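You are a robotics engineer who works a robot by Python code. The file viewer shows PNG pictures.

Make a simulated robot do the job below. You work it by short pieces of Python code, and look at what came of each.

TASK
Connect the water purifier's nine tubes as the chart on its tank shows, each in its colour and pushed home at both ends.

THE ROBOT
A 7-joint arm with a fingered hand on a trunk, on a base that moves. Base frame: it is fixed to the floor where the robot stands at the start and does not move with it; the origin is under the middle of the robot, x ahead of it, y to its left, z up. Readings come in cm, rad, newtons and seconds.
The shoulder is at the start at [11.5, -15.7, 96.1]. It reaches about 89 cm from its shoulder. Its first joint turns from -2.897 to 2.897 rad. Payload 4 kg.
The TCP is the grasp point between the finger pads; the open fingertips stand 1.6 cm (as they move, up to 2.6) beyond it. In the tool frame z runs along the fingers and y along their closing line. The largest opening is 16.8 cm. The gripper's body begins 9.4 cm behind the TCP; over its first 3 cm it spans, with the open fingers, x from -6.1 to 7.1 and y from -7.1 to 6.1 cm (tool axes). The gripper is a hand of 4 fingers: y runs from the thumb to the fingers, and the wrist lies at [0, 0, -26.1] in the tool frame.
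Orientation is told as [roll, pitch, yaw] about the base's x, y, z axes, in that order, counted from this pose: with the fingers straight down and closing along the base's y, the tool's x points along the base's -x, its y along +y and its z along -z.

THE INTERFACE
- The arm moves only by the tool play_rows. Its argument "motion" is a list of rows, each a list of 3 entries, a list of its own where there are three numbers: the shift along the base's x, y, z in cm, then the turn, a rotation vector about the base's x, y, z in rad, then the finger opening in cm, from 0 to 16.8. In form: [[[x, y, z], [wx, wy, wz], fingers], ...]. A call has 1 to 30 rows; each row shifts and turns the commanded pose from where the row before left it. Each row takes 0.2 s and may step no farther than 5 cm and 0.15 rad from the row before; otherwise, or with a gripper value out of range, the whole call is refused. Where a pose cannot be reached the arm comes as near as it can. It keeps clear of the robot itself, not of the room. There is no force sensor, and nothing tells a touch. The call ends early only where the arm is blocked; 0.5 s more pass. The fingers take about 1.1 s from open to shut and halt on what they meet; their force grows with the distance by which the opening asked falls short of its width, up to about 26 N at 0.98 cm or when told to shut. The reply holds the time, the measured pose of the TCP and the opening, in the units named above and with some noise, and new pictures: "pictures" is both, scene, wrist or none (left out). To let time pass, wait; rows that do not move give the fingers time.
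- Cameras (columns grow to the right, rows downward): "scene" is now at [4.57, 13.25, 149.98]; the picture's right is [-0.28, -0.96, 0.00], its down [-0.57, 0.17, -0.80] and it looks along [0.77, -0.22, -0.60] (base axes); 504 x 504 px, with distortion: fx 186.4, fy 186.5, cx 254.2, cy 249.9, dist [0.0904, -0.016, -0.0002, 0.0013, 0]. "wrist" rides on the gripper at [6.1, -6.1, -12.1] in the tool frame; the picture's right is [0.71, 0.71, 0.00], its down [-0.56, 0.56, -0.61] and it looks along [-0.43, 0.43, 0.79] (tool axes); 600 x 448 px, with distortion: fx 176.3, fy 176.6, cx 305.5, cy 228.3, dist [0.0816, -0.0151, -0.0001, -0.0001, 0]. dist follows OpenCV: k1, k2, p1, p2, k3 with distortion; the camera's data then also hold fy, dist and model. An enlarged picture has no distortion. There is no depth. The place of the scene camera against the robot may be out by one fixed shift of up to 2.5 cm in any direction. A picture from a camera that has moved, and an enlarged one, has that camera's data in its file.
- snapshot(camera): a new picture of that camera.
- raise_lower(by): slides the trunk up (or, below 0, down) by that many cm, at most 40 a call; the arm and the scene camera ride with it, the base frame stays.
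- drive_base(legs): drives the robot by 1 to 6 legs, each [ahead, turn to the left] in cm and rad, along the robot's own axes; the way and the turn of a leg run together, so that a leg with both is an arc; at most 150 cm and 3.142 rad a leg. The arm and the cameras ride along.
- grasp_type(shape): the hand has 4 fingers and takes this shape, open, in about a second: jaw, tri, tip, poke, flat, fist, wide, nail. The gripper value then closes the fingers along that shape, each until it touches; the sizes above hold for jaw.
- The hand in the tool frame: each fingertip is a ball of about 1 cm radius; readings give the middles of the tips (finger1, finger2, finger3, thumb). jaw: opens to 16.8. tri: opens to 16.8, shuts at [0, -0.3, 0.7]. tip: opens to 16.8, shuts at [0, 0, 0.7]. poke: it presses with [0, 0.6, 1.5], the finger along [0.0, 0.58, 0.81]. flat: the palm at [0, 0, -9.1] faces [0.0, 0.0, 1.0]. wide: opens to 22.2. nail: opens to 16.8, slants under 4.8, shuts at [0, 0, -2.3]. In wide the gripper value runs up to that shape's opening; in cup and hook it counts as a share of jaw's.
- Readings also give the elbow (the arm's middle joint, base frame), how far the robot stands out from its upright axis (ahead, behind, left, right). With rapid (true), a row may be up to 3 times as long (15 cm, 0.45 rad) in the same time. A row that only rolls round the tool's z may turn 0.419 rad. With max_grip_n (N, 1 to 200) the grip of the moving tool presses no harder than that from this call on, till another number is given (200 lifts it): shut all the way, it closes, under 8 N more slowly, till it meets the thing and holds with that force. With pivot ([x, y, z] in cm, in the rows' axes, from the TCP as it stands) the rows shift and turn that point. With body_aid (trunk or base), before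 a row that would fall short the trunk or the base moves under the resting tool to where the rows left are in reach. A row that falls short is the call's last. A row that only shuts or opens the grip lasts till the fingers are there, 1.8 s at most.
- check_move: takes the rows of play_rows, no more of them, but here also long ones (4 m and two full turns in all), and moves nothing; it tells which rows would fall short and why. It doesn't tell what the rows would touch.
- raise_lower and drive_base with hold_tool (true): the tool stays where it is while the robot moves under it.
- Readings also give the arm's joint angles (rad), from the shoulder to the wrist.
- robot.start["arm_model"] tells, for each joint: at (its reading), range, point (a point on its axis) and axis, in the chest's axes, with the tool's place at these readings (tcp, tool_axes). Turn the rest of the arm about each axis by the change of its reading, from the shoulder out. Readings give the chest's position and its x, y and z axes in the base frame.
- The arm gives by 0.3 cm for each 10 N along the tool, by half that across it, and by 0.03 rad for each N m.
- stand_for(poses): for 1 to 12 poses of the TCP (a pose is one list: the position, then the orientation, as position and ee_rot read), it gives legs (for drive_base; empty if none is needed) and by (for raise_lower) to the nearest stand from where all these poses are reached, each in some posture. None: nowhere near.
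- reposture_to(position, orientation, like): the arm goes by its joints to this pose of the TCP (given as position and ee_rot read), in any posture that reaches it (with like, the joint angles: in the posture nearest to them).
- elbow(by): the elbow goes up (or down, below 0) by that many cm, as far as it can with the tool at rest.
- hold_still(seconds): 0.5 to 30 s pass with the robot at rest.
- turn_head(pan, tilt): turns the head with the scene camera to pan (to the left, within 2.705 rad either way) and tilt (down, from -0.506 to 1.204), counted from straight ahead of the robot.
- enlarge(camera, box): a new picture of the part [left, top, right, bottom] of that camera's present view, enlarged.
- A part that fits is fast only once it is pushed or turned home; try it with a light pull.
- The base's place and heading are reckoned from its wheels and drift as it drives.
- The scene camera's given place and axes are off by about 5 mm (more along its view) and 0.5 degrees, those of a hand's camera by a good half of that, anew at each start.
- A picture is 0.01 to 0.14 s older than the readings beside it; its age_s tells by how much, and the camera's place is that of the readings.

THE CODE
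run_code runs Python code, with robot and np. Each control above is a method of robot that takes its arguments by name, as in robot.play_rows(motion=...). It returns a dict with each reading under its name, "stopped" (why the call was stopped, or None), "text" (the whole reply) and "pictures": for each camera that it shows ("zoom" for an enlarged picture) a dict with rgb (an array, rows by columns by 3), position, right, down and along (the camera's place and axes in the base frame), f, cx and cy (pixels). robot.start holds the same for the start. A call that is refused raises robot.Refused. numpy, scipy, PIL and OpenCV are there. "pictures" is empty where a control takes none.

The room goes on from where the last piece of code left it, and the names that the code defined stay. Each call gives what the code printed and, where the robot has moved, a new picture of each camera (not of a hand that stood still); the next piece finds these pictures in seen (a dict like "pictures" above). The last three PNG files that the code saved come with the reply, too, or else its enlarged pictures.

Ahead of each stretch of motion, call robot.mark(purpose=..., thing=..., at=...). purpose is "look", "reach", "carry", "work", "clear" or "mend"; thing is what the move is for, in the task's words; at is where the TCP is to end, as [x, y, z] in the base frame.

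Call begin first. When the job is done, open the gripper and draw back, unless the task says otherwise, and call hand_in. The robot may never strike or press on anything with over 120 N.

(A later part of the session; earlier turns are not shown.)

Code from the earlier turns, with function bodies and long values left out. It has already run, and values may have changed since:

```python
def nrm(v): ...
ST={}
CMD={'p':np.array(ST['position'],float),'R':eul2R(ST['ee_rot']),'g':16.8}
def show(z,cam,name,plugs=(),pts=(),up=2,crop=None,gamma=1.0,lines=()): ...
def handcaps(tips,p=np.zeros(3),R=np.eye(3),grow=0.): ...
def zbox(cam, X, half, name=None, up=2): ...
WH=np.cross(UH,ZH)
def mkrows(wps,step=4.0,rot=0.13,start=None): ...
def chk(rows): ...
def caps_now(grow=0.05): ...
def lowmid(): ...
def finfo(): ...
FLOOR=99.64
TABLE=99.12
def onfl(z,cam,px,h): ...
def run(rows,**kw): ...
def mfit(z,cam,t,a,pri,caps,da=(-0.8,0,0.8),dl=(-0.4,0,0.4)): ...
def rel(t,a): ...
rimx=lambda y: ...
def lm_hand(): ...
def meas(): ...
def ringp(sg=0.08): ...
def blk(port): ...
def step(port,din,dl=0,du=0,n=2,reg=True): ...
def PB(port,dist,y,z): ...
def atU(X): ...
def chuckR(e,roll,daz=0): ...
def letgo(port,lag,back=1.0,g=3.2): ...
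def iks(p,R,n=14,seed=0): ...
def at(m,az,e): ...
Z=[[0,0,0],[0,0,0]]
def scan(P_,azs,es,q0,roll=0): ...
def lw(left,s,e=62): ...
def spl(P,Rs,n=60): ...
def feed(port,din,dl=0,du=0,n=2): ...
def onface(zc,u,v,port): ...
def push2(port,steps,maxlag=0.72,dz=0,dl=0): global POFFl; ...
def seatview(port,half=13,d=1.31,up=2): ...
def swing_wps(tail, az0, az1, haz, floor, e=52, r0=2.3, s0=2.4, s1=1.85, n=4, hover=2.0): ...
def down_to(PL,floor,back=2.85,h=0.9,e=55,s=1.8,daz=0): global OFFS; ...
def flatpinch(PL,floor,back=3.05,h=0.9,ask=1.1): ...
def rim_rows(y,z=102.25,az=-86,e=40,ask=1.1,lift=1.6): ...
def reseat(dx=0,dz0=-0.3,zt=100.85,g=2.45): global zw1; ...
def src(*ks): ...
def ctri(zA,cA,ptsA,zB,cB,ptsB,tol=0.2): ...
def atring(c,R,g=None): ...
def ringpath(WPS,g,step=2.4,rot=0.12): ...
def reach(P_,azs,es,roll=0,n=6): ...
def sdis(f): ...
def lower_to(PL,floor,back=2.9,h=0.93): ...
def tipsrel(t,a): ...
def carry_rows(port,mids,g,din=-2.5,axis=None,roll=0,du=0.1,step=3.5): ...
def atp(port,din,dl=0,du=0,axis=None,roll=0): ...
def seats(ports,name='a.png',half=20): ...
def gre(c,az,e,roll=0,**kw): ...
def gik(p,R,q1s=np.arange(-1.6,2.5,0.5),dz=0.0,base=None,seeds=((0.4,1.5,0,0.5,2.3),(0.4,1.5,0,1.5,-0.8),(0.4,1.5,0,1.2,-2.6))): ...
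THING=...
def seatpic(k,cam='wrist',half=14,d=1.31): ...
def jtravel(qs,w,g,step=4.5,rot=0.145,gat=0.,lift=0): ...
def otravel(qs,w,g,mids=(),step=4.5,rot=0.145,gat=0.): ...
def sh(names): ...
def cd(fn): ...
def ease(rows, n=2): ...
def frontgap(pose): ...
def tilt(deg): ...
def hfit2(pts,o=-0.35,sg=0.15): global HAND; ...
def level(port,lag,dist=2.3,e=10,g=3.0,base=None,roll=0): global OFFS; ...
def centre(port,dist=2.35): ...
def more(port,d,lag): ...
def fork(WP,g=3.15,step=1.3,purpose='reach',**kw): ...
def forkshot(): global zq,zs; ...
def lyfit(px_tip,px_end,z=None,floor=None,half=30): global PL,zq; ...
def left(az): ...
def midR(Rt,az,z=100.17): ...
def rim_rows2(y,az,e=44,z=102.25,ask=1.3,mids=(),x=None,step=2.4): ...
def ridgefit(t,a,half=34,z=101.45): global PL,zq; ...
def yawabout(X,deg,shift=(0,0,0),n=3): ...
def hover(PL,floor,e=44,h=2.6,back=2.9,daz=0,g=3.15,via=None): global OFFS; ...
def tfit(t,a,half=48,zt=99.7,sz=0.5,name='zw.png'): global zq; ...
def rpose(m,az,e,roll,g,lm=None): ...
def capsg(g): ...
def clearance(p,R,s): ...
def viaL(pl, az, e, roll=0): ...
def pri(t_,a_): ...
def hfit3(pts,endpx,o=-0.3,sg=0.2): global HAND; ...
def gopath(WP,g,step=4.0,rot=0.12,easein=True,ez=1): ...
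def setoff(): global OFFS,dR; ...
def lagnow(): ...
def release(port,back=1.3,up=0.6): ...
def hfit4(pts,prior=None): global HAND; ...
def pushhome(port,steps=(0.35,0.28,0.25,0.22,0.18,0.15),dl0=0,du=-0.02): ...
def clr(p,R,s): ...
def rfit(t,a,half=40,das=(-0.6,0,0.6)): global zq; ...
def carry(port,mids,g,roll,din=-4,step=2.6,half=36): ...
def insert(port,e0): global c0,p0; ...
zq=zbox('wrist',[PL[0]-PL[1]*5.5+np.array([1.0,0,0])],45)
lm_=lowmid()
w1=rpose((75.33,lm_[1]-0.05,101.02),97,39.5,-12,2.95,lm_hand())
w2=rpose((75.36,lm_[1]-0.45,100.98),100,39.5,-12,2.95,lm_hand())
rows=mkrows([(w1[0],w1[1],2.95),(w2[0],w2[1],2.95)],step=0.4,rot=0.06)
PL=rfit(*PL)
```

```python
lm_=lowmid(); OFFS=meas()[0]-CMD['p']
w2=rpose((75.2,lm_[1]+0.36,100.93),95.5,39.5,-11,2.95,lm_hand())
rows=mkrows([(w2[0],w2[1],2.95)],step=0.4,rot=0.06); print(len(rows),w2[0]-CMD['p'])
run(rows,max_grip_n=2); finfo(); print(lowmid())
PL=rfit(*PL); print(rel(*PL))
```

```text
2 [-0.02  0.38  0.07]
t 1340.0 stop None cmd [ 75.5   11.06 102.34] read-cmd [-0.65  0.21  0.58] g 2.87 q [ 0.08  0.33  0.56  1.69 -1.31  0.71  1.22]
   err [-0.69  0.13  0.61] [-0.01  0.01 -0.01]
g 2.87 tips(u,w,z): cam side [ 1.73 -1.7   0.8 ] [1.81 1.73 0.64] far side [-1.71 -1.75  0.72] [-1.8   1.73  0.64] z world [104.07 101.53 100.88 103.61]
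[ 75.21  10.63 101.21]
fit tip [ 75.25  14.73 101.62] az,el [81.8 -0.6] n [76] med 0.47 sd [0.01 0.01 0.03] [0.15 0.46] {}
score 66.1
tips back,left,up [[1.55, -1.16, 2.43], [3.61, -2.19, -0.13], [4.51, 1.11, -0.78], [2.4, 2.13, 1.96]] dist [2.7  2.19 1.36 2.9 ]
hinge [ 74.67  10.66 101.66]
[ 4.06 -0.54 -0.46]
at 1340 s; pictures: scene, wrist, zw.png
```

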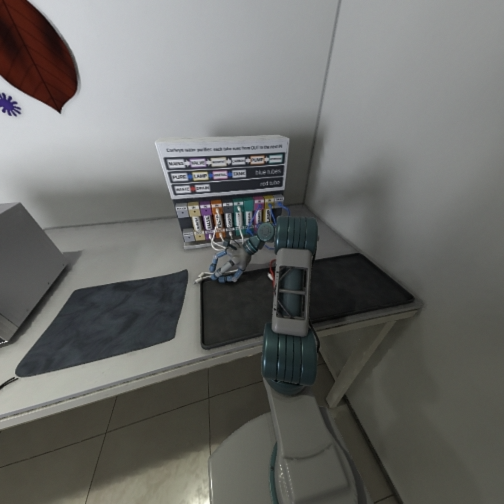

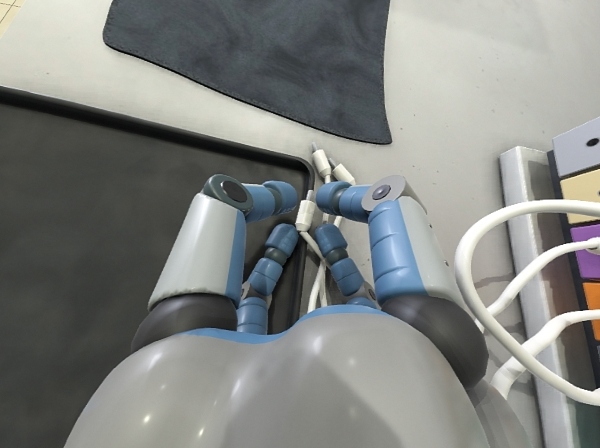

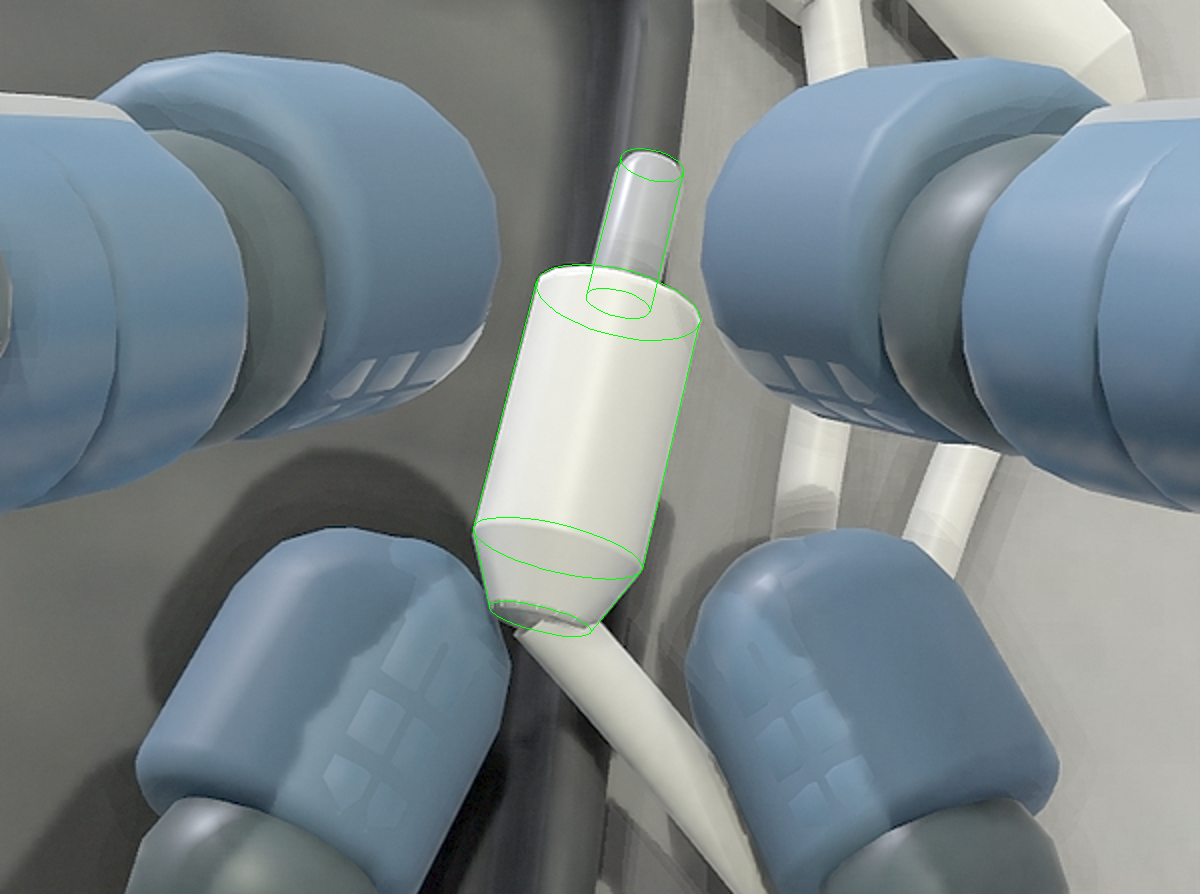

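```python
lm_=lowmid(); OFFS=np.array([-0.66,0.18,0.53])
w1=rpose((75.5,lm_[1]+0.03,100.97),100,39.5,-11,2.95,lm_hand())
w2=rpose((75.36,lm_[1]+0.42,100.94),101,39.5,-11,2.95,lm_hand())
rows=mkrows([(w1[0],w1[1],2.95),(w2[0],w2[1],2.95)],step=0.4,rot=0.06); print(len(rows),w2[0]-CMD['p'],chk(rows)['text'][:30])
run(rows,max_grip_n=2); finfo(); print(lowmid())
PL=rfit(*PL); print(rel(*PL))
```

```text
4 rows: every row is in reach
4 [ 0.06  0.32 -0.18] every row is in reach
fingerti
t 1341.2 stop None cmd [ 75.56  11.38 102.16] read-cmd [-0.53  0.24  0.5 ] g 2.87 q [ 0.17  0.19  0.65  1.55 -1.39  0.74  1.29]
   err [-0.57  0.44  0.44] [-0.    0.   -0.01]
g 2.87 tips(u,w,z): cam side [ 1.73 -1.7   0.8 ] [1.81 1.73 0.64] far side [-1.71 -1.75  0.72] [-1.8   1.73  0.64] z world [103.73 101.18 100.51 103.25]
[ 75.4   11.14 100.91]
fit tip [ 74.98  15.01 100.81] az,el [ 86.9 -10.4] n [40] med 0.54 sd [0.02 0.03 0.08] [0.34 1.53] {}
score 25.8
tips back,left,up [[1.84, -1.23, 2.69], [3.41, -2.27, -0.19], [4.18, 1.02, -1.01], [2.61, 2.06, 2.06]] dist [2.96 2.28 1.44 2.92]
hinge [ 74.76  10.98 101.56]
[ 3.8  -0.63 -0.6 ]
at 1341 s; pictures: scene, wrist, zw.png
```

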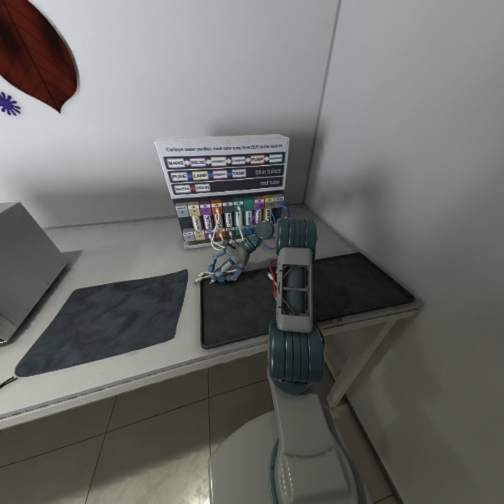

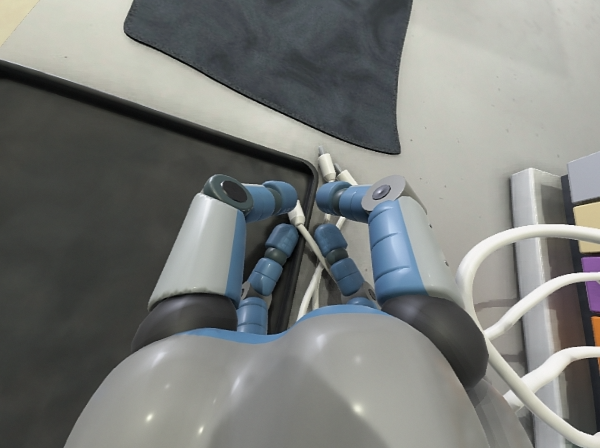

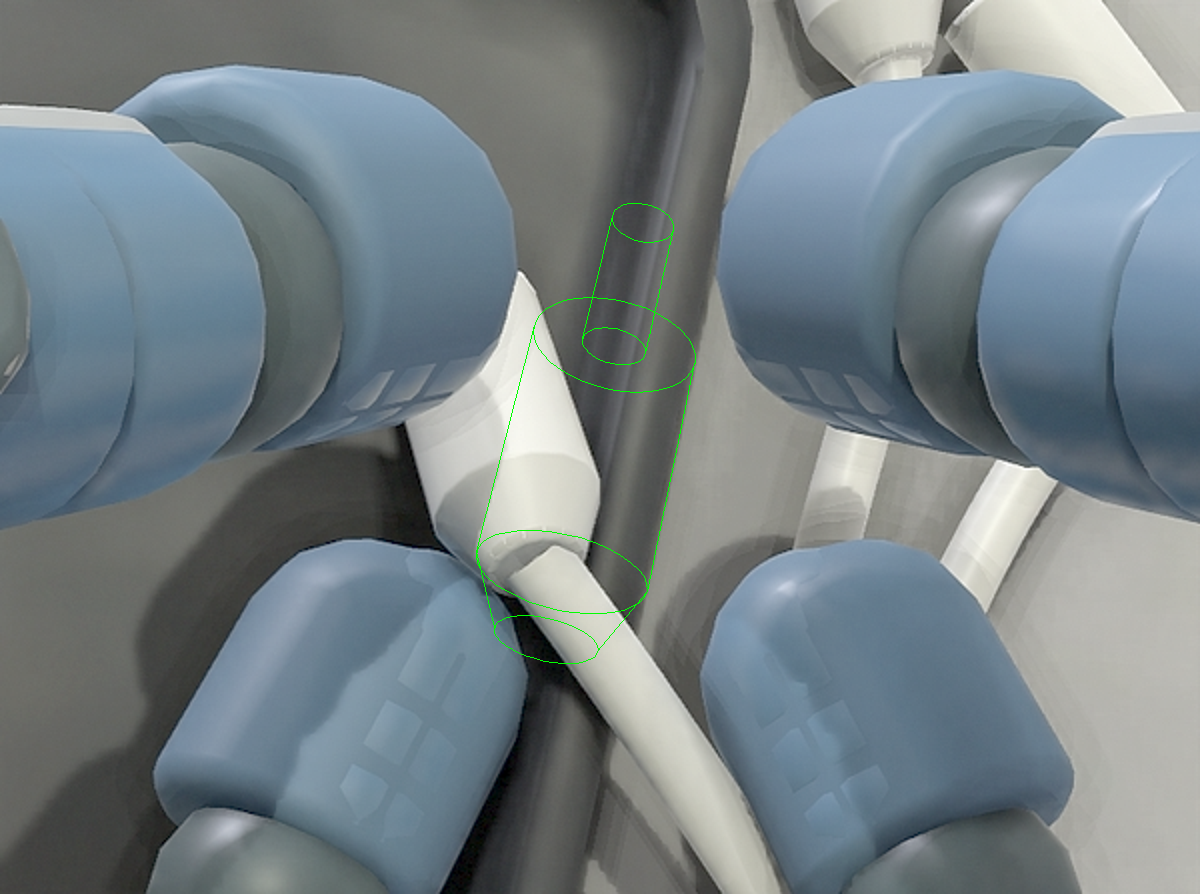

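```python
zq=zbox('wrist',[np.array([73.8,12.8,100.8])],40)
zs=zbox('scene',[np.array([74,12,101.])],22); show(zs,'s','zs.png',gamma=0.7)
best=None
for az in (118,125,132):
    a0=np.array([np.cos(np.radians(az))*0.96,np.sin(np.radians(az))*0.96,-0.28]); t0=np.array([74.5,11.9,101.1])+4.11*a0
    try:
        t1,a1=mfit(zq,'w',t0,a0,lambda t_,a_:[(min(t_[2]-0.28,(t_-1.31*a_)[2]-0.67)-FLOOR)/0.06],caps_now(0.0))
        print(t1,t1-4.11*a1); best=(t1,a1) if az==125 or best is None else best
    except Exception as e: print(e)
show(zq,'w','zw.png',[best],gamma=0.6)
```

```text
fit tip [73.12 15.04 99.86] az,el [112.6 -23.7] n [28] med 0.21 sd [0.04 0.05 0.07] [0.6  1.82] {}
score 27.8
[73.12 15.04 99.86] [ 74.57  11.57 101.52]
fit tip [73.19 14.92 99.92] az,el [112.6 -23.1] n [29] med 0.19 sd [0.03 0.04 0.05] [0.53 1.65] {}
score 28.2
[73.19 14.92 99.92] [ 74.64  11.43 101.53]
fit tip [73.12 15.04 99.86] az,el [112.5 -23.8] n [28] med 0.19 sd [0.04 0.05 0.07] [0.62 1.81] {}
score 28.6
[73.12 15.04 99.86] [ 74.57  11.57 101.52]
at 1341 s; pictures: zs.png, zw.png
```

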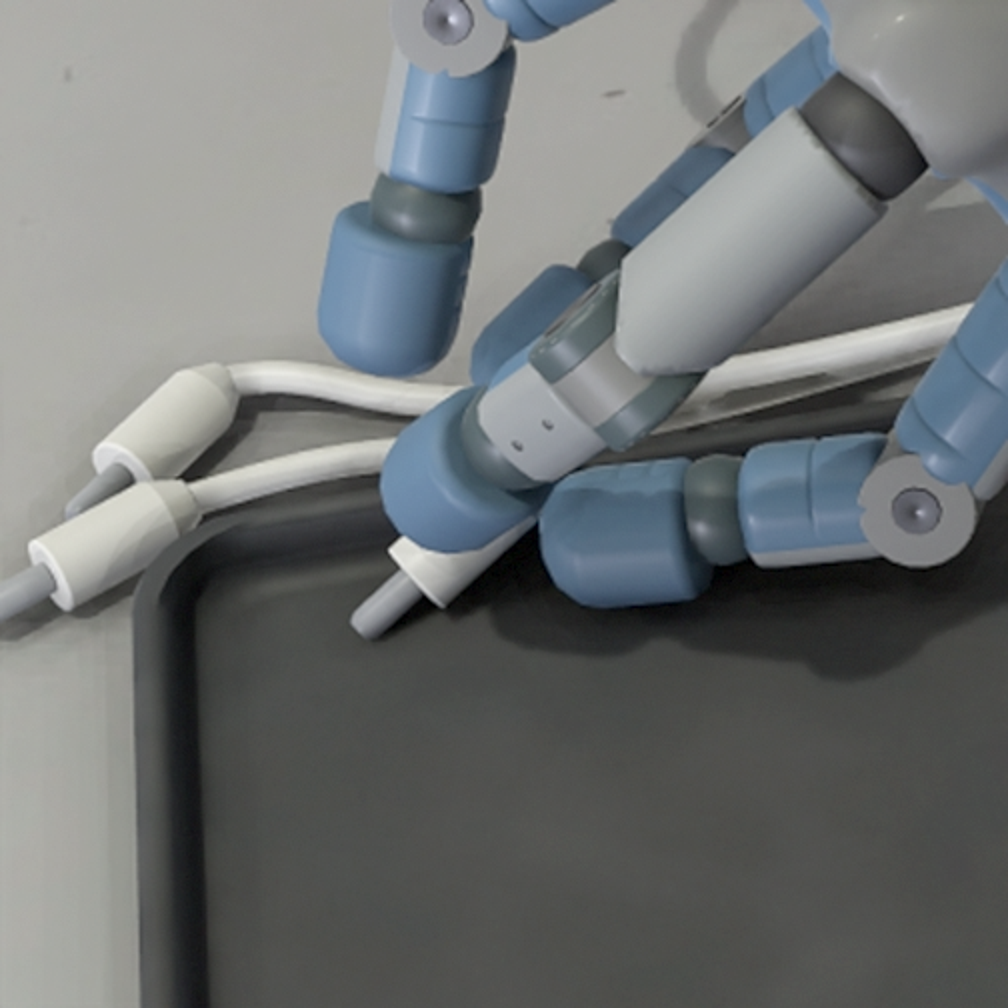

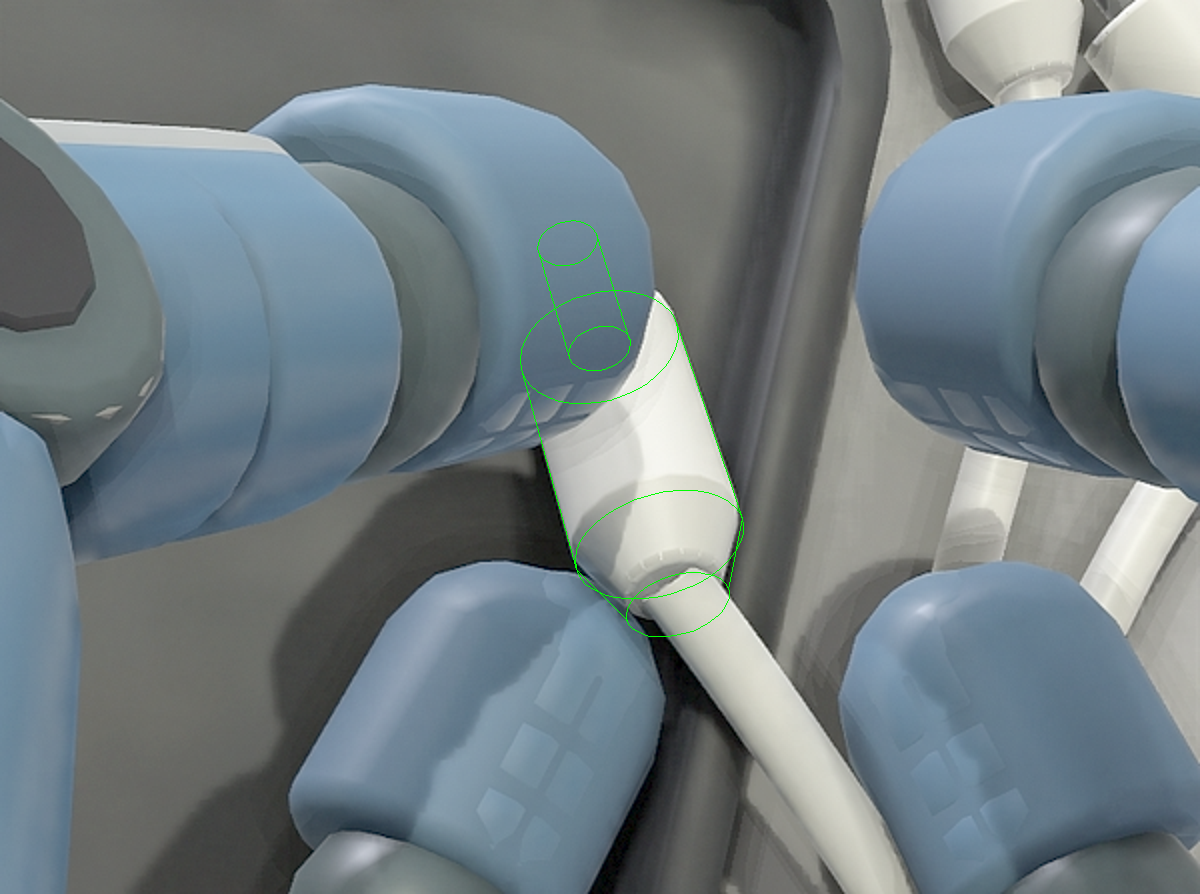

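```python
PL=(np.array([73.15,15.05,99.9]),nrm(np.array([73.15,15.05,99.9])-np.array([74.57,11.68,101.56])))
def pframe(t,a):
    l=nrm(np.cross([0,0,1],a)); return l,np.cross(a,l)
def clr(w,tips=None,PLx=None,tube=None):
    """clearances of finger capsules to ridge, floor, plug, tube at pose w"""
    tips=ST['fingertips'] if tips is None else tips
    C=handcaps(tips,w[0]+OFFS,w[1],0.0); out={}
    for nm,i0 in (('TR',0),('LR',4),('LL',8),('TL',12)):
        P=[];Rr=[]
        for k,c in enumerate(C[i0:i0+3]):
            for s in np.linspace(0,1,7): P.append(c[0]+s*(c[1]-c[0])); Rr.append(0.93 if k==0 and s<0.3 else c[2])
        P=np.array(P);Rr=np.array(Rr)
        xr=np.array([rimx(y) for y in P[:,1]])+0.08
        dr=np.hypot(np.maximum(abs(P[:,0]-xr)-0.3,0),np.maximum(P[:,2]-100.65,0))-0.1-Rr
        fl=P[:,2]-np.where(P[:,0]<xr,FLOOR,TABLE)-Rr
        o=[dr.min(),fl.min()]
        if PLx is not None:
            t,a=PLx; S=np.linspace(0,4.11,30); rr_=np.where(S<1.31,0.3,np.where(S<3.5,0.7,0.7-(S-3.5)*0.45))
            Q=t-S[:,None]*a; o.append((np.linalg.norm(P[:,None]-Q[None],axis=2)-Rr[:,None]-rr_[None]).min())
        if tube is not None:
            Q=np.concatenate([np.linspace(tube[i],tube[i+1],10) for i in range(len(tube)-1)])
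            o.append((np.linalg.norm(P[:,None]-Q[None],axis=2)-Rr[:,None]-0.3).min())
        out[nm]=np.round(o,2).tolist()
    return out
TB=onfl(zq,'w',[(675,590,101.5),(780,740,101.1),(880,890,100.7)],101)
print(TB)
t,a=PL; l,u=pframe(t,a)
print('now',clr((CMD['p'],CMD['R']),PLx=PL,tube=TB))
for az,e,ro in ((104,56,-15),(106,56,-18),(108,56,-18),(106,50,-18)):
    m=t-a*3.2+u*0.0
    w=rpose(m,az,e,ro,2.95,lm_hand())
    rows=mkrows([(w[0],w[1],2.95)],rot=0.08)
    print(az,e,ro,m,robot.check_move(motion=rows)['text'][:60].replace('\n',' '),clr(w,PLx=PL,tube=TB))
```

```text
[[ 74.59  11.55 101.5 ]
 [ 75.71  10.63 101.1 ]
 [ 76.83   9.66 100.7 ]]
now {'TR': [2.18, 3.78, 1.7, 2.16], 'LR': [0.58, 1.23, 1.08, 0.05], 'LL': [0.15, -0.04, 0.14, 0.31], 'TL': [2.47, 2.76, 1.02, 1.67]}
104 56 -15 [ 74.28  12.36 101.22] every row is in reach fingertips at the last pose, as now be {'TR': [1.79, 2.88, 1.91, 3.18], 'LR': [0.03, 1.61, 0.08, 0.4], 'LL': [1.26, 0.21, 0.07, 0.77], 'TL': [3.13, 2.16, 1.63, 3.38]}
106 56 -18 [ 74.28  12.36 101.22] every row is in reach fingertips at the last pose, as now be {'TR': [1.89, 2.93, 1.89, 3.19], 'LR': [0.11, 1.7, 0.08, 0.44], 'LL': [1.21, 0.12, 0.08, 0.75], 'TL': [3.2, 2.04, 1.63, 3.37]}
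108 56 -18 [ 74.28  12.36 101.22] every row is in reach fingertips at the last pose, as now be {'TR': [1.91, 2.93, 1.87, 3.2], 'LR': [0.1, 1.7, 0.09, 0.48], 'LL': [1.17, 0.12, 0.09, 0.72], 'TL': [3.26, 2.04, 1.66, 3.36]}
106 50 -18 [ 74.28  12.36 101.22] every row is in reach fingertips at the last pose, as now be {'TR': [2.17, 3.22, 2.01, 3.13], 'LR': [0.11, 1.71, 0.08, 0.43], 'LL': [1.18, 0.1, 0.08, 0.75], 'TL': [3.35, 2.32, 1.8, 3.31]}
at 1341 s; pictures: scene, wrist
```

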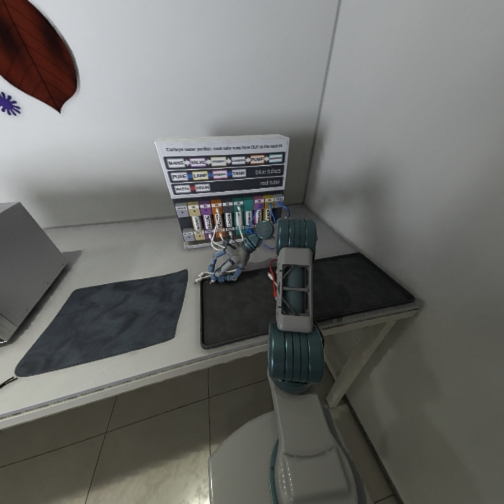

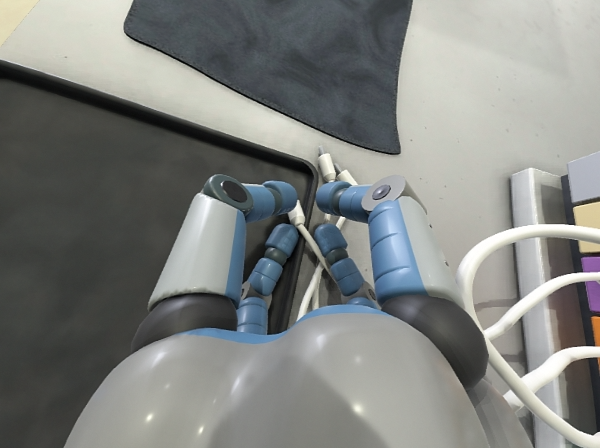

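```python
tp=np.array(ST['fingertips']); tp2=tp.copy(); tp2[:,:2]*=(np.linalg.norm(tp[:,:2],axis=1).mean()+0.16)/np.linalg.norm(tp[:,:2],axis=1).mean()
lm2=(tp2[1]+tp2[2])/2
W=[rpose((75.15,10.95,101.15),104,48,-15,3.3,lm2),rpose((74.7,11.35,101.28),106,55,-18,3.3,lm2),rpose((74.38,11.9,101.3),106,56,-18,3.3,lm2),rpose((74.28,12.4,101.25),106,56,-18,3.3,lm2)]
for w in W: print(clr(w,tp2,PL,TB))
rows=mkrows([(w[0],w[1],3.3) for w in W],step=0.7,rot=0.09); print(len(rows),chk(rows)['text'][:30])
robot.mark(purpose='mend',thing=THING,at=W[-1][0].tolist())
run(rows,max_grip_n=2); finfo(); print(lowmid())
zq=zbox('wrist',[PL[0]-PL[1]*2.2],40)
PL=mfit(zq,'w',*PL,lambda t_,a_:[(min(t_[2]-0.28,(t_-1.31*a_)[2]-0.67)-FLOOR)/0.06],caps_now(0.0)); tipsrel(*PL); print(PL[0]-4.11*PL[1])
show(zq,'w','zw.png',[PL],gamma=0.6)
```

```text
{'TR': [2.25, 3.88, 1.76, 2.33], 'LR': [0.62, 1.58, 0.92, 0.17], 'LL': [0.42, 0.08, 0.4, 0.57], 'TL': [2.79, 2.58, 1.32, 2.12]}
{'TR': [2.09, 3.2, 1.78, 2.61], 'LR': [0.42, 1.8, 0.43, 0.25], 'LL': [0.86, 0.14, 0.38, 0.68], 'TL': [3.08, 2.24, 1.52, 2.72]}
{'TR': [2.09, 3.17, 1.98, 3.07], 'LR': [0.28, 1.81, 0.16, 0.35], 'LL': [1.2, 0.17, 0.31, 0.82], 'TL': [3.35, 2.21, 1.76, 3.29]}
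{'TR': [2.06, 3.12, 2.16, 3.48], 'LR': [0.19, 1.76, 0.21, 0.57], 'LL': [1.31, 0.12, 0.16, 0.85], 'TL': [3.43, 2.16, 1.89, 3.66]}
6 rows: every row is in reach
6 every row is in reach
fingerti
t 1342.9 stop None cmd [ 74.13  13.2  102.24] read-cmd [-0.65  0.15  0.65] g 3.24 q [ 0.05  0.2   0.29  1.87 -0.99  0.75  0.97]
   err [-0.5   0.21  0.5 ] [-0.01  0.   -0.01]
g 3.24 tips(u,w,z): cam side [ 1.82 -1.9   0.66] [1.75 1.82 0.67] far side [-1.9  -1.89  0.73] [-1.94  1.85  0.66] z world [103.77 101.74 100.64 102.59]
[ 74.45  12.39 101.19]
fit tip [73.16 15.   99.79] az,el [112.5 -24.7] n [66] med 0.42 sd [0.01 0.01 0.04] [0.23 0.57] {}
score 58.5
tips back,left,up [[1.65, -1.71, 3.62], [3.62, -1.96, 0.48], [2.82, 1.59, -0.37], [0.81, 1.81, 2.72]] dist [4.   2.02 1.64 3.26]
[ 74.59  11.55 101.51]
at 1343 s; pictures: scene, wrist, zw.png
```

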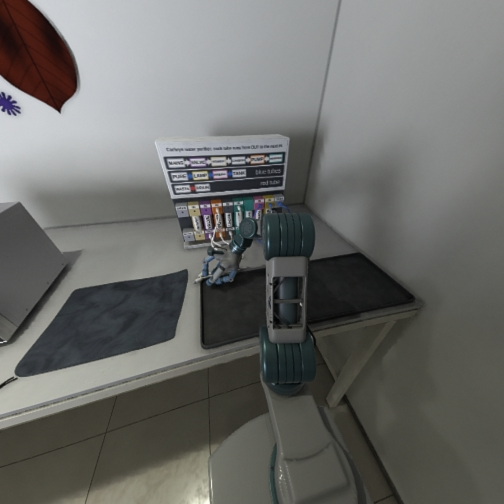

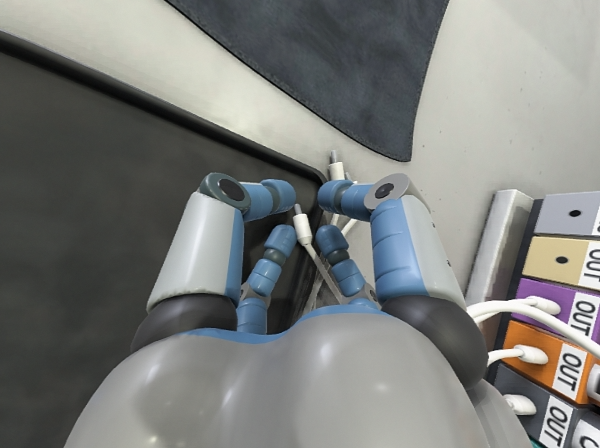

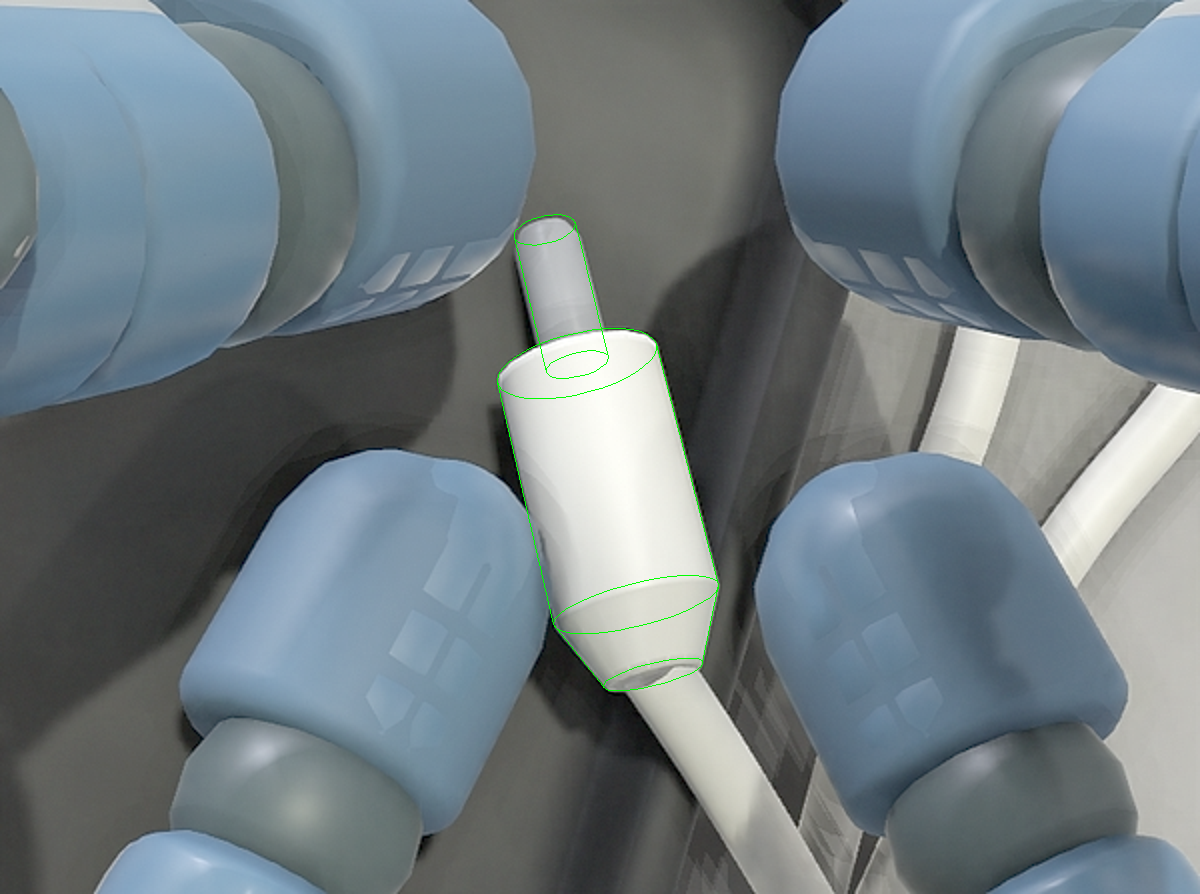

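```python
t,a=PL; l,u=pframe(t,a)
run([[(l*0.17+[0,0,-0.08]).tolist(),[0,0,0],2.6]],max_grip_n=8,quiet=True); finfo(); tipsrel(*PL)
lmp=np.array([-0.0,0,0])+(np.array([0,1.85,0.7])+np.array([-1.85,0,0.7]))/2
wE=rpose((75.33,12.6,102.75),93,44,-12,1.3,lmp)
wM=rpose((74.5,12.5,103.0),101,50,-15,1.3,lmp)
rr,ok=gopath([(wM[0],wM[1]),(wE[0],wE[1])],1.3,step=0.9,rot=0.07)
print(ok,len(rr))
run([Z+[1.3]]*2,max_grip_n=8,quiet=True); finfo()
f=np.array(ST['fingertips']); wl=(abs(f[1]@WH)+abs(f[2]@WH))/2; print('low',wl)
if ok and 1.24<wl<1.62:
    robot.mark(purpose='carry',thing=THING,at=wE[0].tolist())
    run(rr,max_grip_n=8); finfo(); print(lowmid())
zw1=zbox('wrist',[lowmid()],38); show(zw1,'w','zw.png',gamma=0.6)
```

```text
g 3.08 tips(u,w,z): cam side [ 1.46 -1.46  0.49] [1.59 1.63 0.5 ] far side [-1.69 -1.73  0.54] [-1.48  1.51  0.55] z world [103.53 101.91 101.02 102.65]
tips back,left,up [[1.8, -1.12, 3.28], [3.55, -1.6, 0.69], [2.66, 1.47, 0.12], [0.99, 1.8, 2.68]] dist [3.47 1.75 1.48 3.23]
8 rows: every row is in reach
True 8
g 2.76 tips(u,w,z): cam side [ 0.92 -0.93  0.21] [1.22 1.22 0.38] far side [-1.67 -1.71  0.63] [-1.1   1.05  0.33] z world [103.3  101.84 101.53 102.66]
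low 1.3823937572197007
t 1351.4 stop None cmd [ 75.67  12.81 103.62] read-cmd [-0.48  0.25  0.6 ] g 1.3 q [ 0.1   0.23  0.41  1.77 -1.18  0.68  1.25]
   err [-0.56  0.33  0.54] [-0.    0.01 -0.01]
g 1.3 tips(u,w,z): cam side [ 1.16 -1.1   0.7 ] [1.17 1.13 0.71] far side [-1.11 -1.15  0.74] [-1.13  1.07  0.74] z world [104.71 103.1  102.65 104.27]
[ 75.42  12.9  102.87]
at 1351 s; pictures: scene, wrist, zw.png
```

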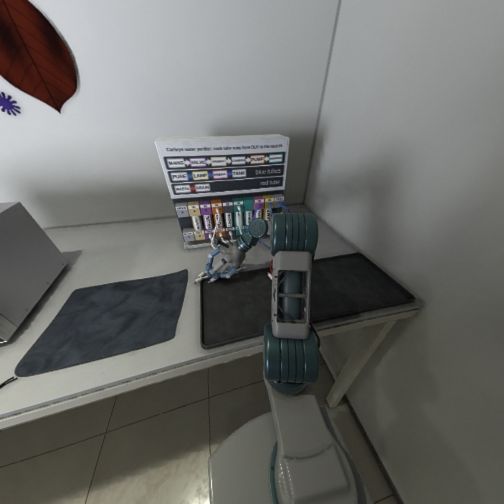

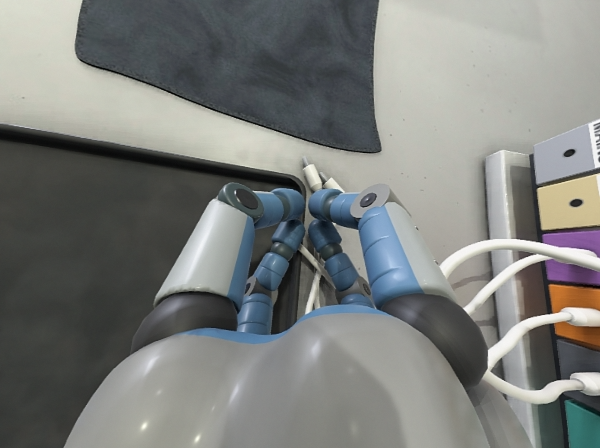

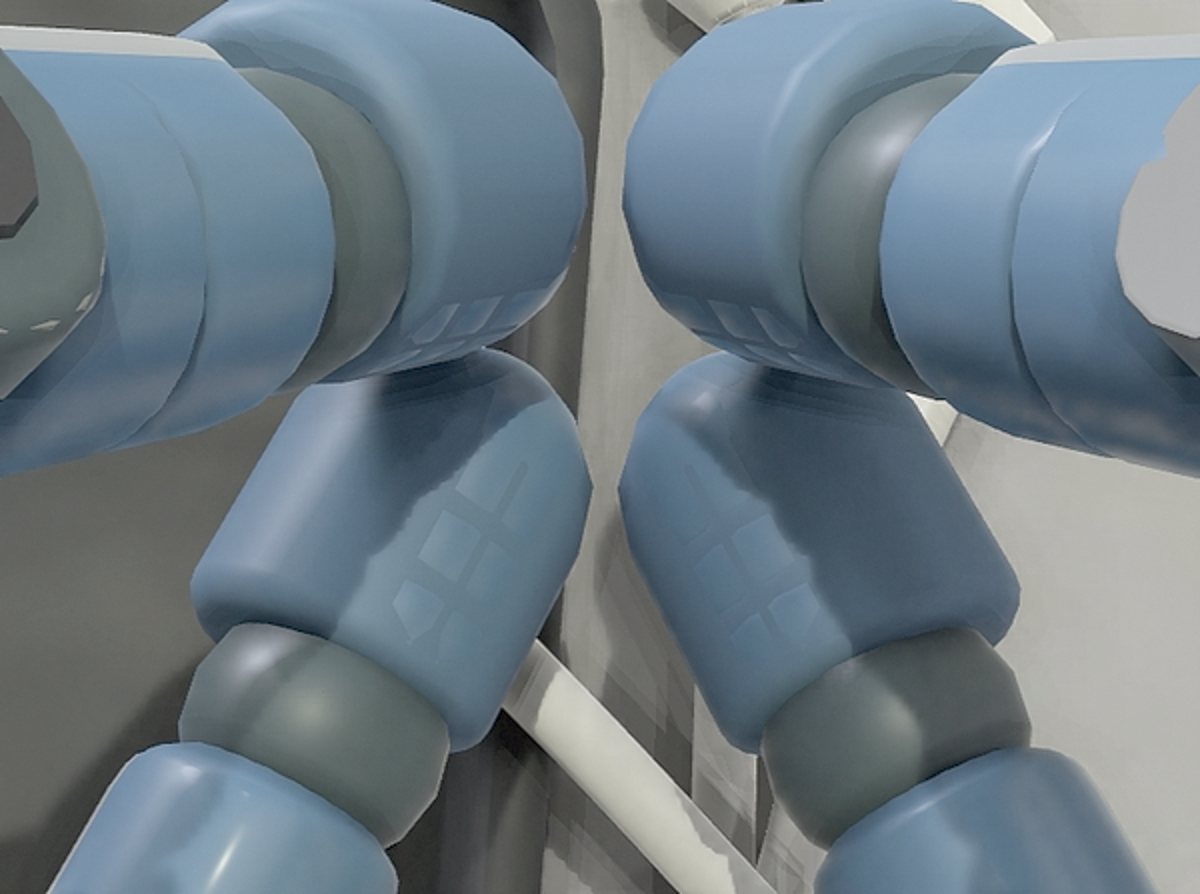

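```python
zs=zbox('scene',[np.array([74,12.5,101.])],22); show(zs,'s','zs.png',[PL],gamma=0.7)
zq=zbox('wrist',[np.array([74,12.5,101.])],55); show(zq,'w','zw.png',[PL],gamma=0.6)
```

```text
at 1351 s; pictures: zs.png, zw.png
```

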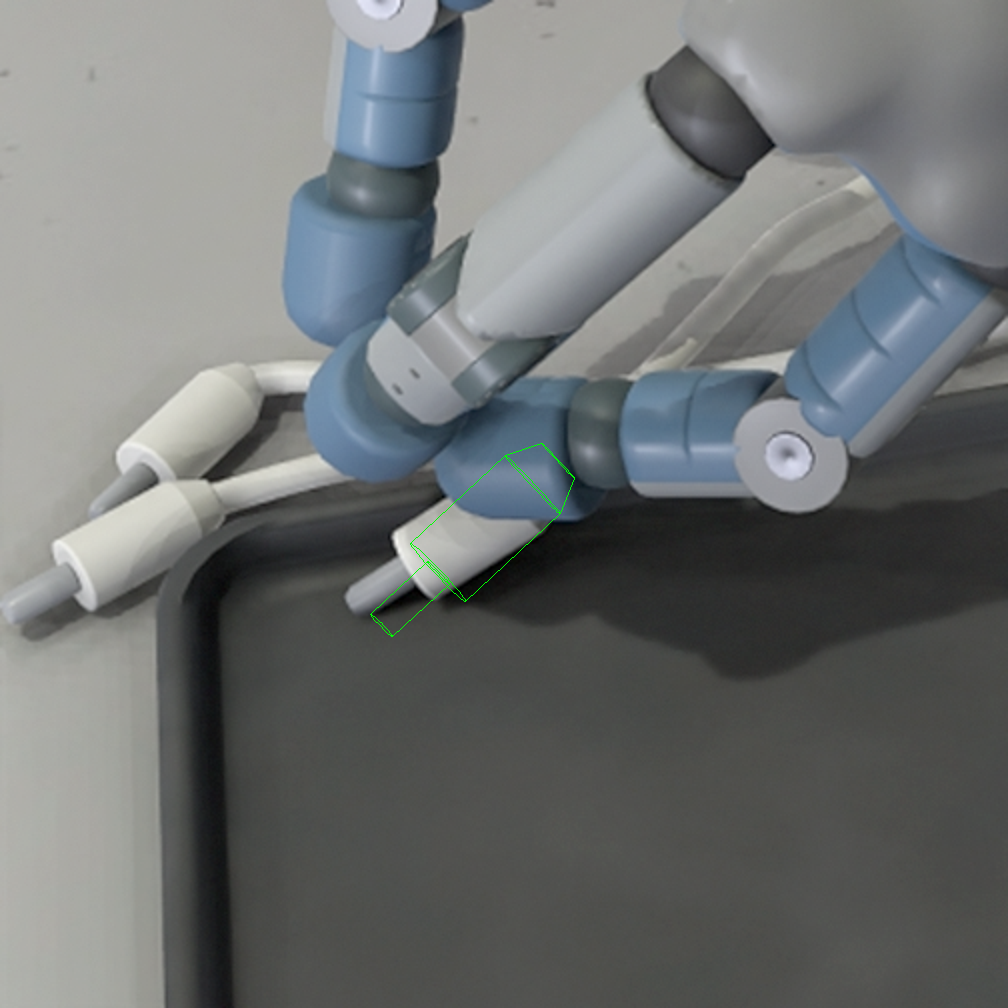

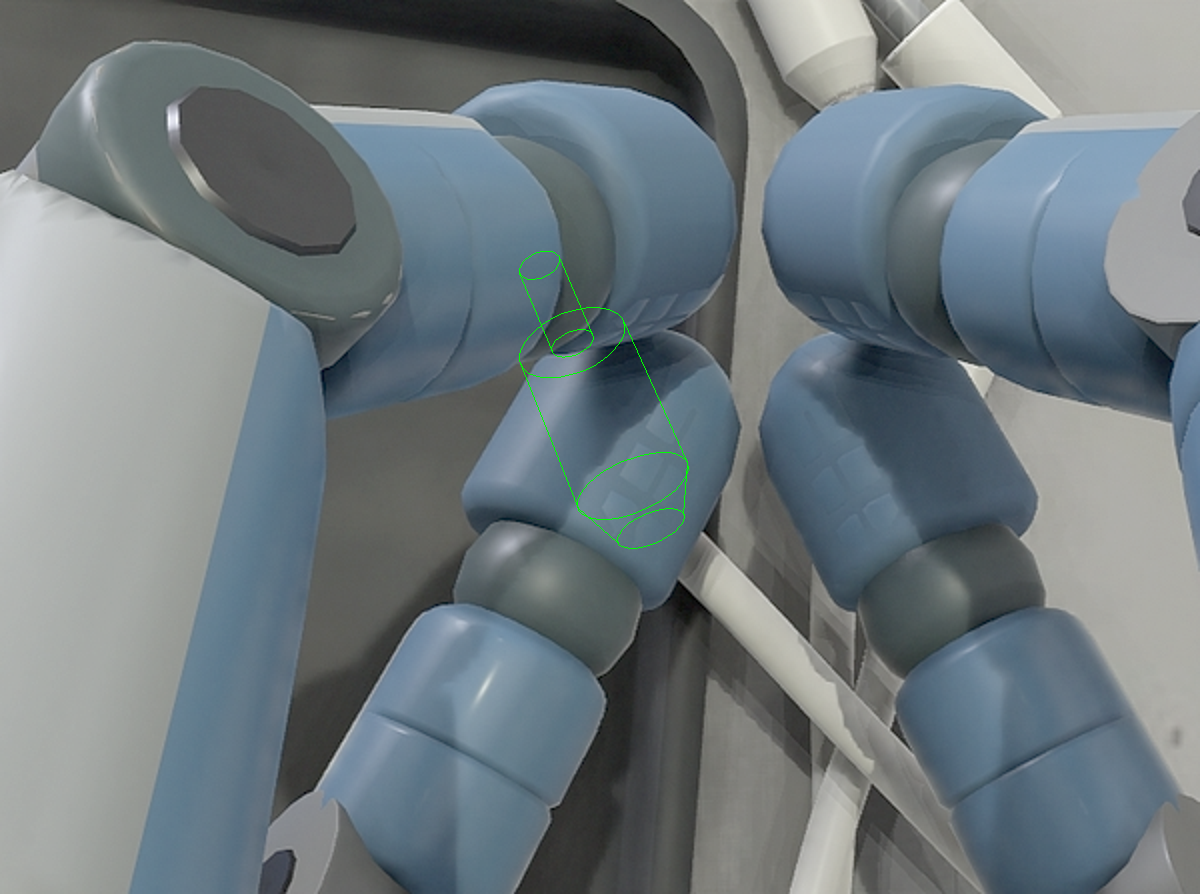

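```python
OFFS=np.array([-0.58,0.26,0.55])
w=rpose((73.65,13.0,102.55),102,54,0,3.3,lm2)
rows=mkrows([(w[0],w[1],3.3)],step=0.8,rot=0.08); c=chk(rows); print(len(rows))
robot.mark(purpose='mend',thing=THING,at=w[0].tolist())
run(rows,max_grip_n=8); finfo(); print(lowmid())
zq=zbox('wrist',[PL[0]-PL[1]*2.2],40)
a0=nrm(np.array([-0.25,0.93,-0.25])); t0=np.array([73.45,15.5,99.93])
fpri=lambda t_,a_:[(min(t_[2]-0.28,(t_-1.31*a_)[2]-0.67)-FLOOR)/0.06]
PL=mfit(zq,'w',t0,a0,fpri,caps_now(0.0)); tipsrel(*PL); print(PL[0]-4.11*PL[1])
show(zq,'w','zw.png',[PL],gamma=0.6)
```

```text
4 rows: every row is in reach
4
t 1352.6 stop None cmd [ 73.98  13.82 103.65] read-cmd [-0.76  0.23  0.55] g 3.25 q [ 0.07  0.12  0.57  1.4  -1.38  0.99  1.67]
   err [-0.7   0.37  0.6 ] [-0.01  0.01 -0.01]
g 3.25 tips(u,w,z): cam side [ 1.83 -1.89  0.7 ] [1.92 1.87 0.67] far side [-1.8  -1.82  0.6 ] [-1.89  1.87  0.68] z world [104.73 102.7  102.61 104.85]
[ 73.47  13.09 102.65]
fit tip [73.88 15.53 99.93] az,el [ 97.9 -25.2] n [61] med 0.55 sd [0.01 0.01 0.05] [0.17 0.54] {}
score 55.3
tips back,left,up [[1.35, -0.99, 4.68], [3.19, -1.1, 1.55], [3.4, 2.59, 1.37], [1.57, 2.76, 4.7]] dist [4.78 1.9  2.93 5.45]
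[ 74.39  11.84 101.68]
at 1353 s; pictures: scene, wrist, zw.png
```

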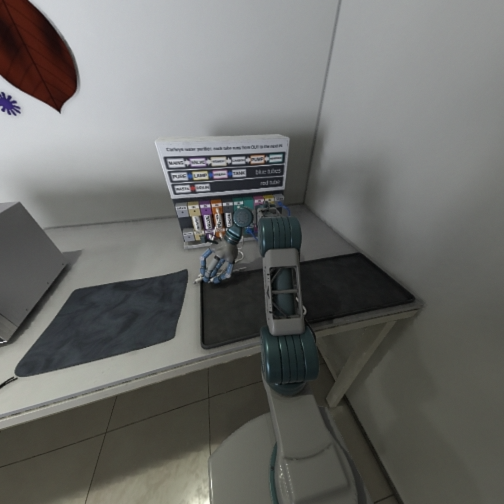

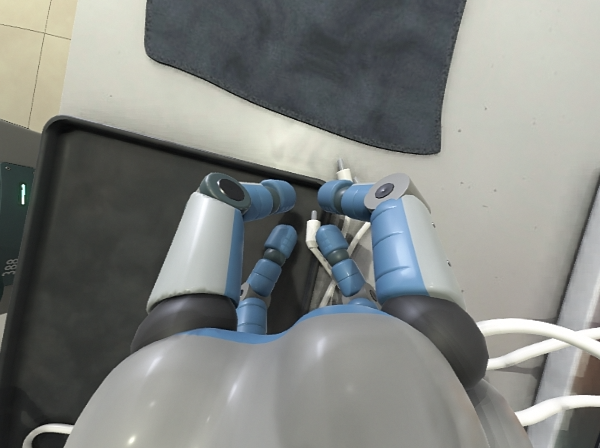

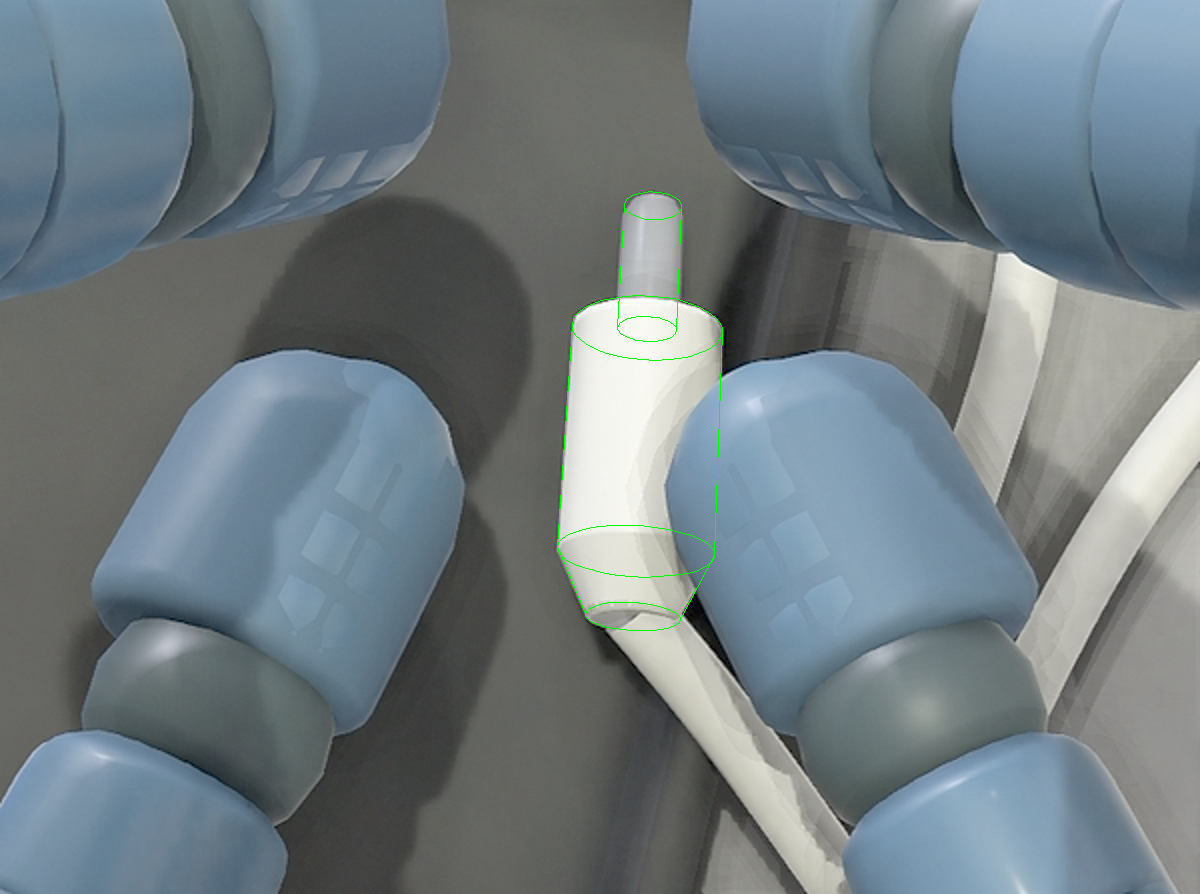

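```python
TB=onfl(zq,'w',[(640,625,101.68),(745,760,101.3),(830,890,100.9)],101); print(TB)
tp=np.array(ST['fingertips']); 
def tipsg(g):
    t_=tp.copy(); r=np.linalg.norm(t_[:,:2],axis=1,keepdims=True); t_[:,:2]*=(g/2+1.0)/r; t_[:,2]=0.68; return t_
def lmg(g): t_=tipsg(g); return (t_[1]+t_[2])/2
for az,e,ro in ((104,62,0),(106,62,-5),(108,62,-5),(110,62,-8),(112,60,-10)):
    w=rpose((75.15,12.1,101.0),az,e,ro,2.8,lmg(2.8))
    rows=mkrows([(w[0],w[1],2.8)],rot=0.08); o=gik(w[0],w[1])
    print(az,e,ro,robot.check_move(motion=rows)['text'][:40].replace('\n',' '),round(o[0][0],2) if o else None,clr(w,tipsg(2.8),PL,TB))
for m in ((74.3,12.2,101.9),(74.5,12.05,101.55),(74.75,12.0,101.25)):
    w=rpose(m,108,62,-6,2.95,lmg(2.95)); print(m,clr(w,tipsg(2.95),PL,TB))
```

```text
[[ 74.47  11.79 101.68]
 [ 75.67  10.73 101.3 ]
 [ 76.73   9.63 100.9 ]]
104 62 0 every row is in reach fingertips at the  0.22 {'TR': [0.95, 2.53, 1.47, 2.83], 'LR': [0.25, 0.95, 0.89, 0.66], 'LL': [0.45, 0.43, -0.46, -0.12], 'TL': [1.94, 2.03, 0.79, 2.19]}
106 62 -5 every row is in reach fingertips at the  0.44 {'TR': [1.05, 2.67, 1.41, 2.76], 'LR': [0.28, 1.1, 0.85, 0.69], 'LL': [0.4, 0.28, -0.38, -0.04], 'TL': [2.01, 1.88, 0.77, 2.16]}
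108 62 -5 every row is in reach fingertips at the  0.39 {'TR': [1.04, 2.67, 1.35, 2.74], 'LR': [0.26, 1.1, 0.84, 0.73], 'LL': [0.38, 0.28, -0.36, -0.04], 'TL': [2.08, 1.88, 0.8, 2.14]}
110 62 -8 every row is in reach fingertips at the  0.46 {'TR': [1.12, 2.75, 1.3, 2.69], 'LR': [0.27, 1.19, 0.81, 0.76], 'LL': [0.32, 0.19, -0.3, 0.01], 'TL': [2.14, 1.78, 0.81, 2.12]}
112 60 -10 every row is in reach fingertips at the  0.41 {'TR': [1.27, 2.9, 1.31, 2.63], 'LR': [0.27, 1.25, 0.78, 0.78], 'LL': [0.25, 0.13, -0.25, 0.06], 'TL': [2.25, 1.82, 0.88, 2.07]}
(74.3, 12.2, 101.9) {'TR': [2.03, 3.13, 1.9, 3.11], 'LR': [0.46, 2.04, 0.19, 0.5], 'LL': [1.5, 1.14, 0.23, 0.6], 'TL': [3.39, 2.79, 2.12, 3.15]}
(74.5, 12.05, 101.55) {'TR': [1.67, 2.78, 1.59, 2.85], 'LR': [0.2, 1.69, 0.26, 0.41], 'LL': [1.18, 0.79, 0.09, 0.45], 'TL': [3.02, 2.44, 1.72, 2.79]}
(74.75, 12.0, 101.25) {'TR': [1.37, 2.48, 1.41, 2.73], 'LR': [0.12, 1.39, 0.47, 0.46], 'LL': [0.86, 0.49, -0.04, 0.31], 'TL': [2.64, 2.14, 1.33, 2.5]}
at 1353 s; pictures: scene, wrist
```

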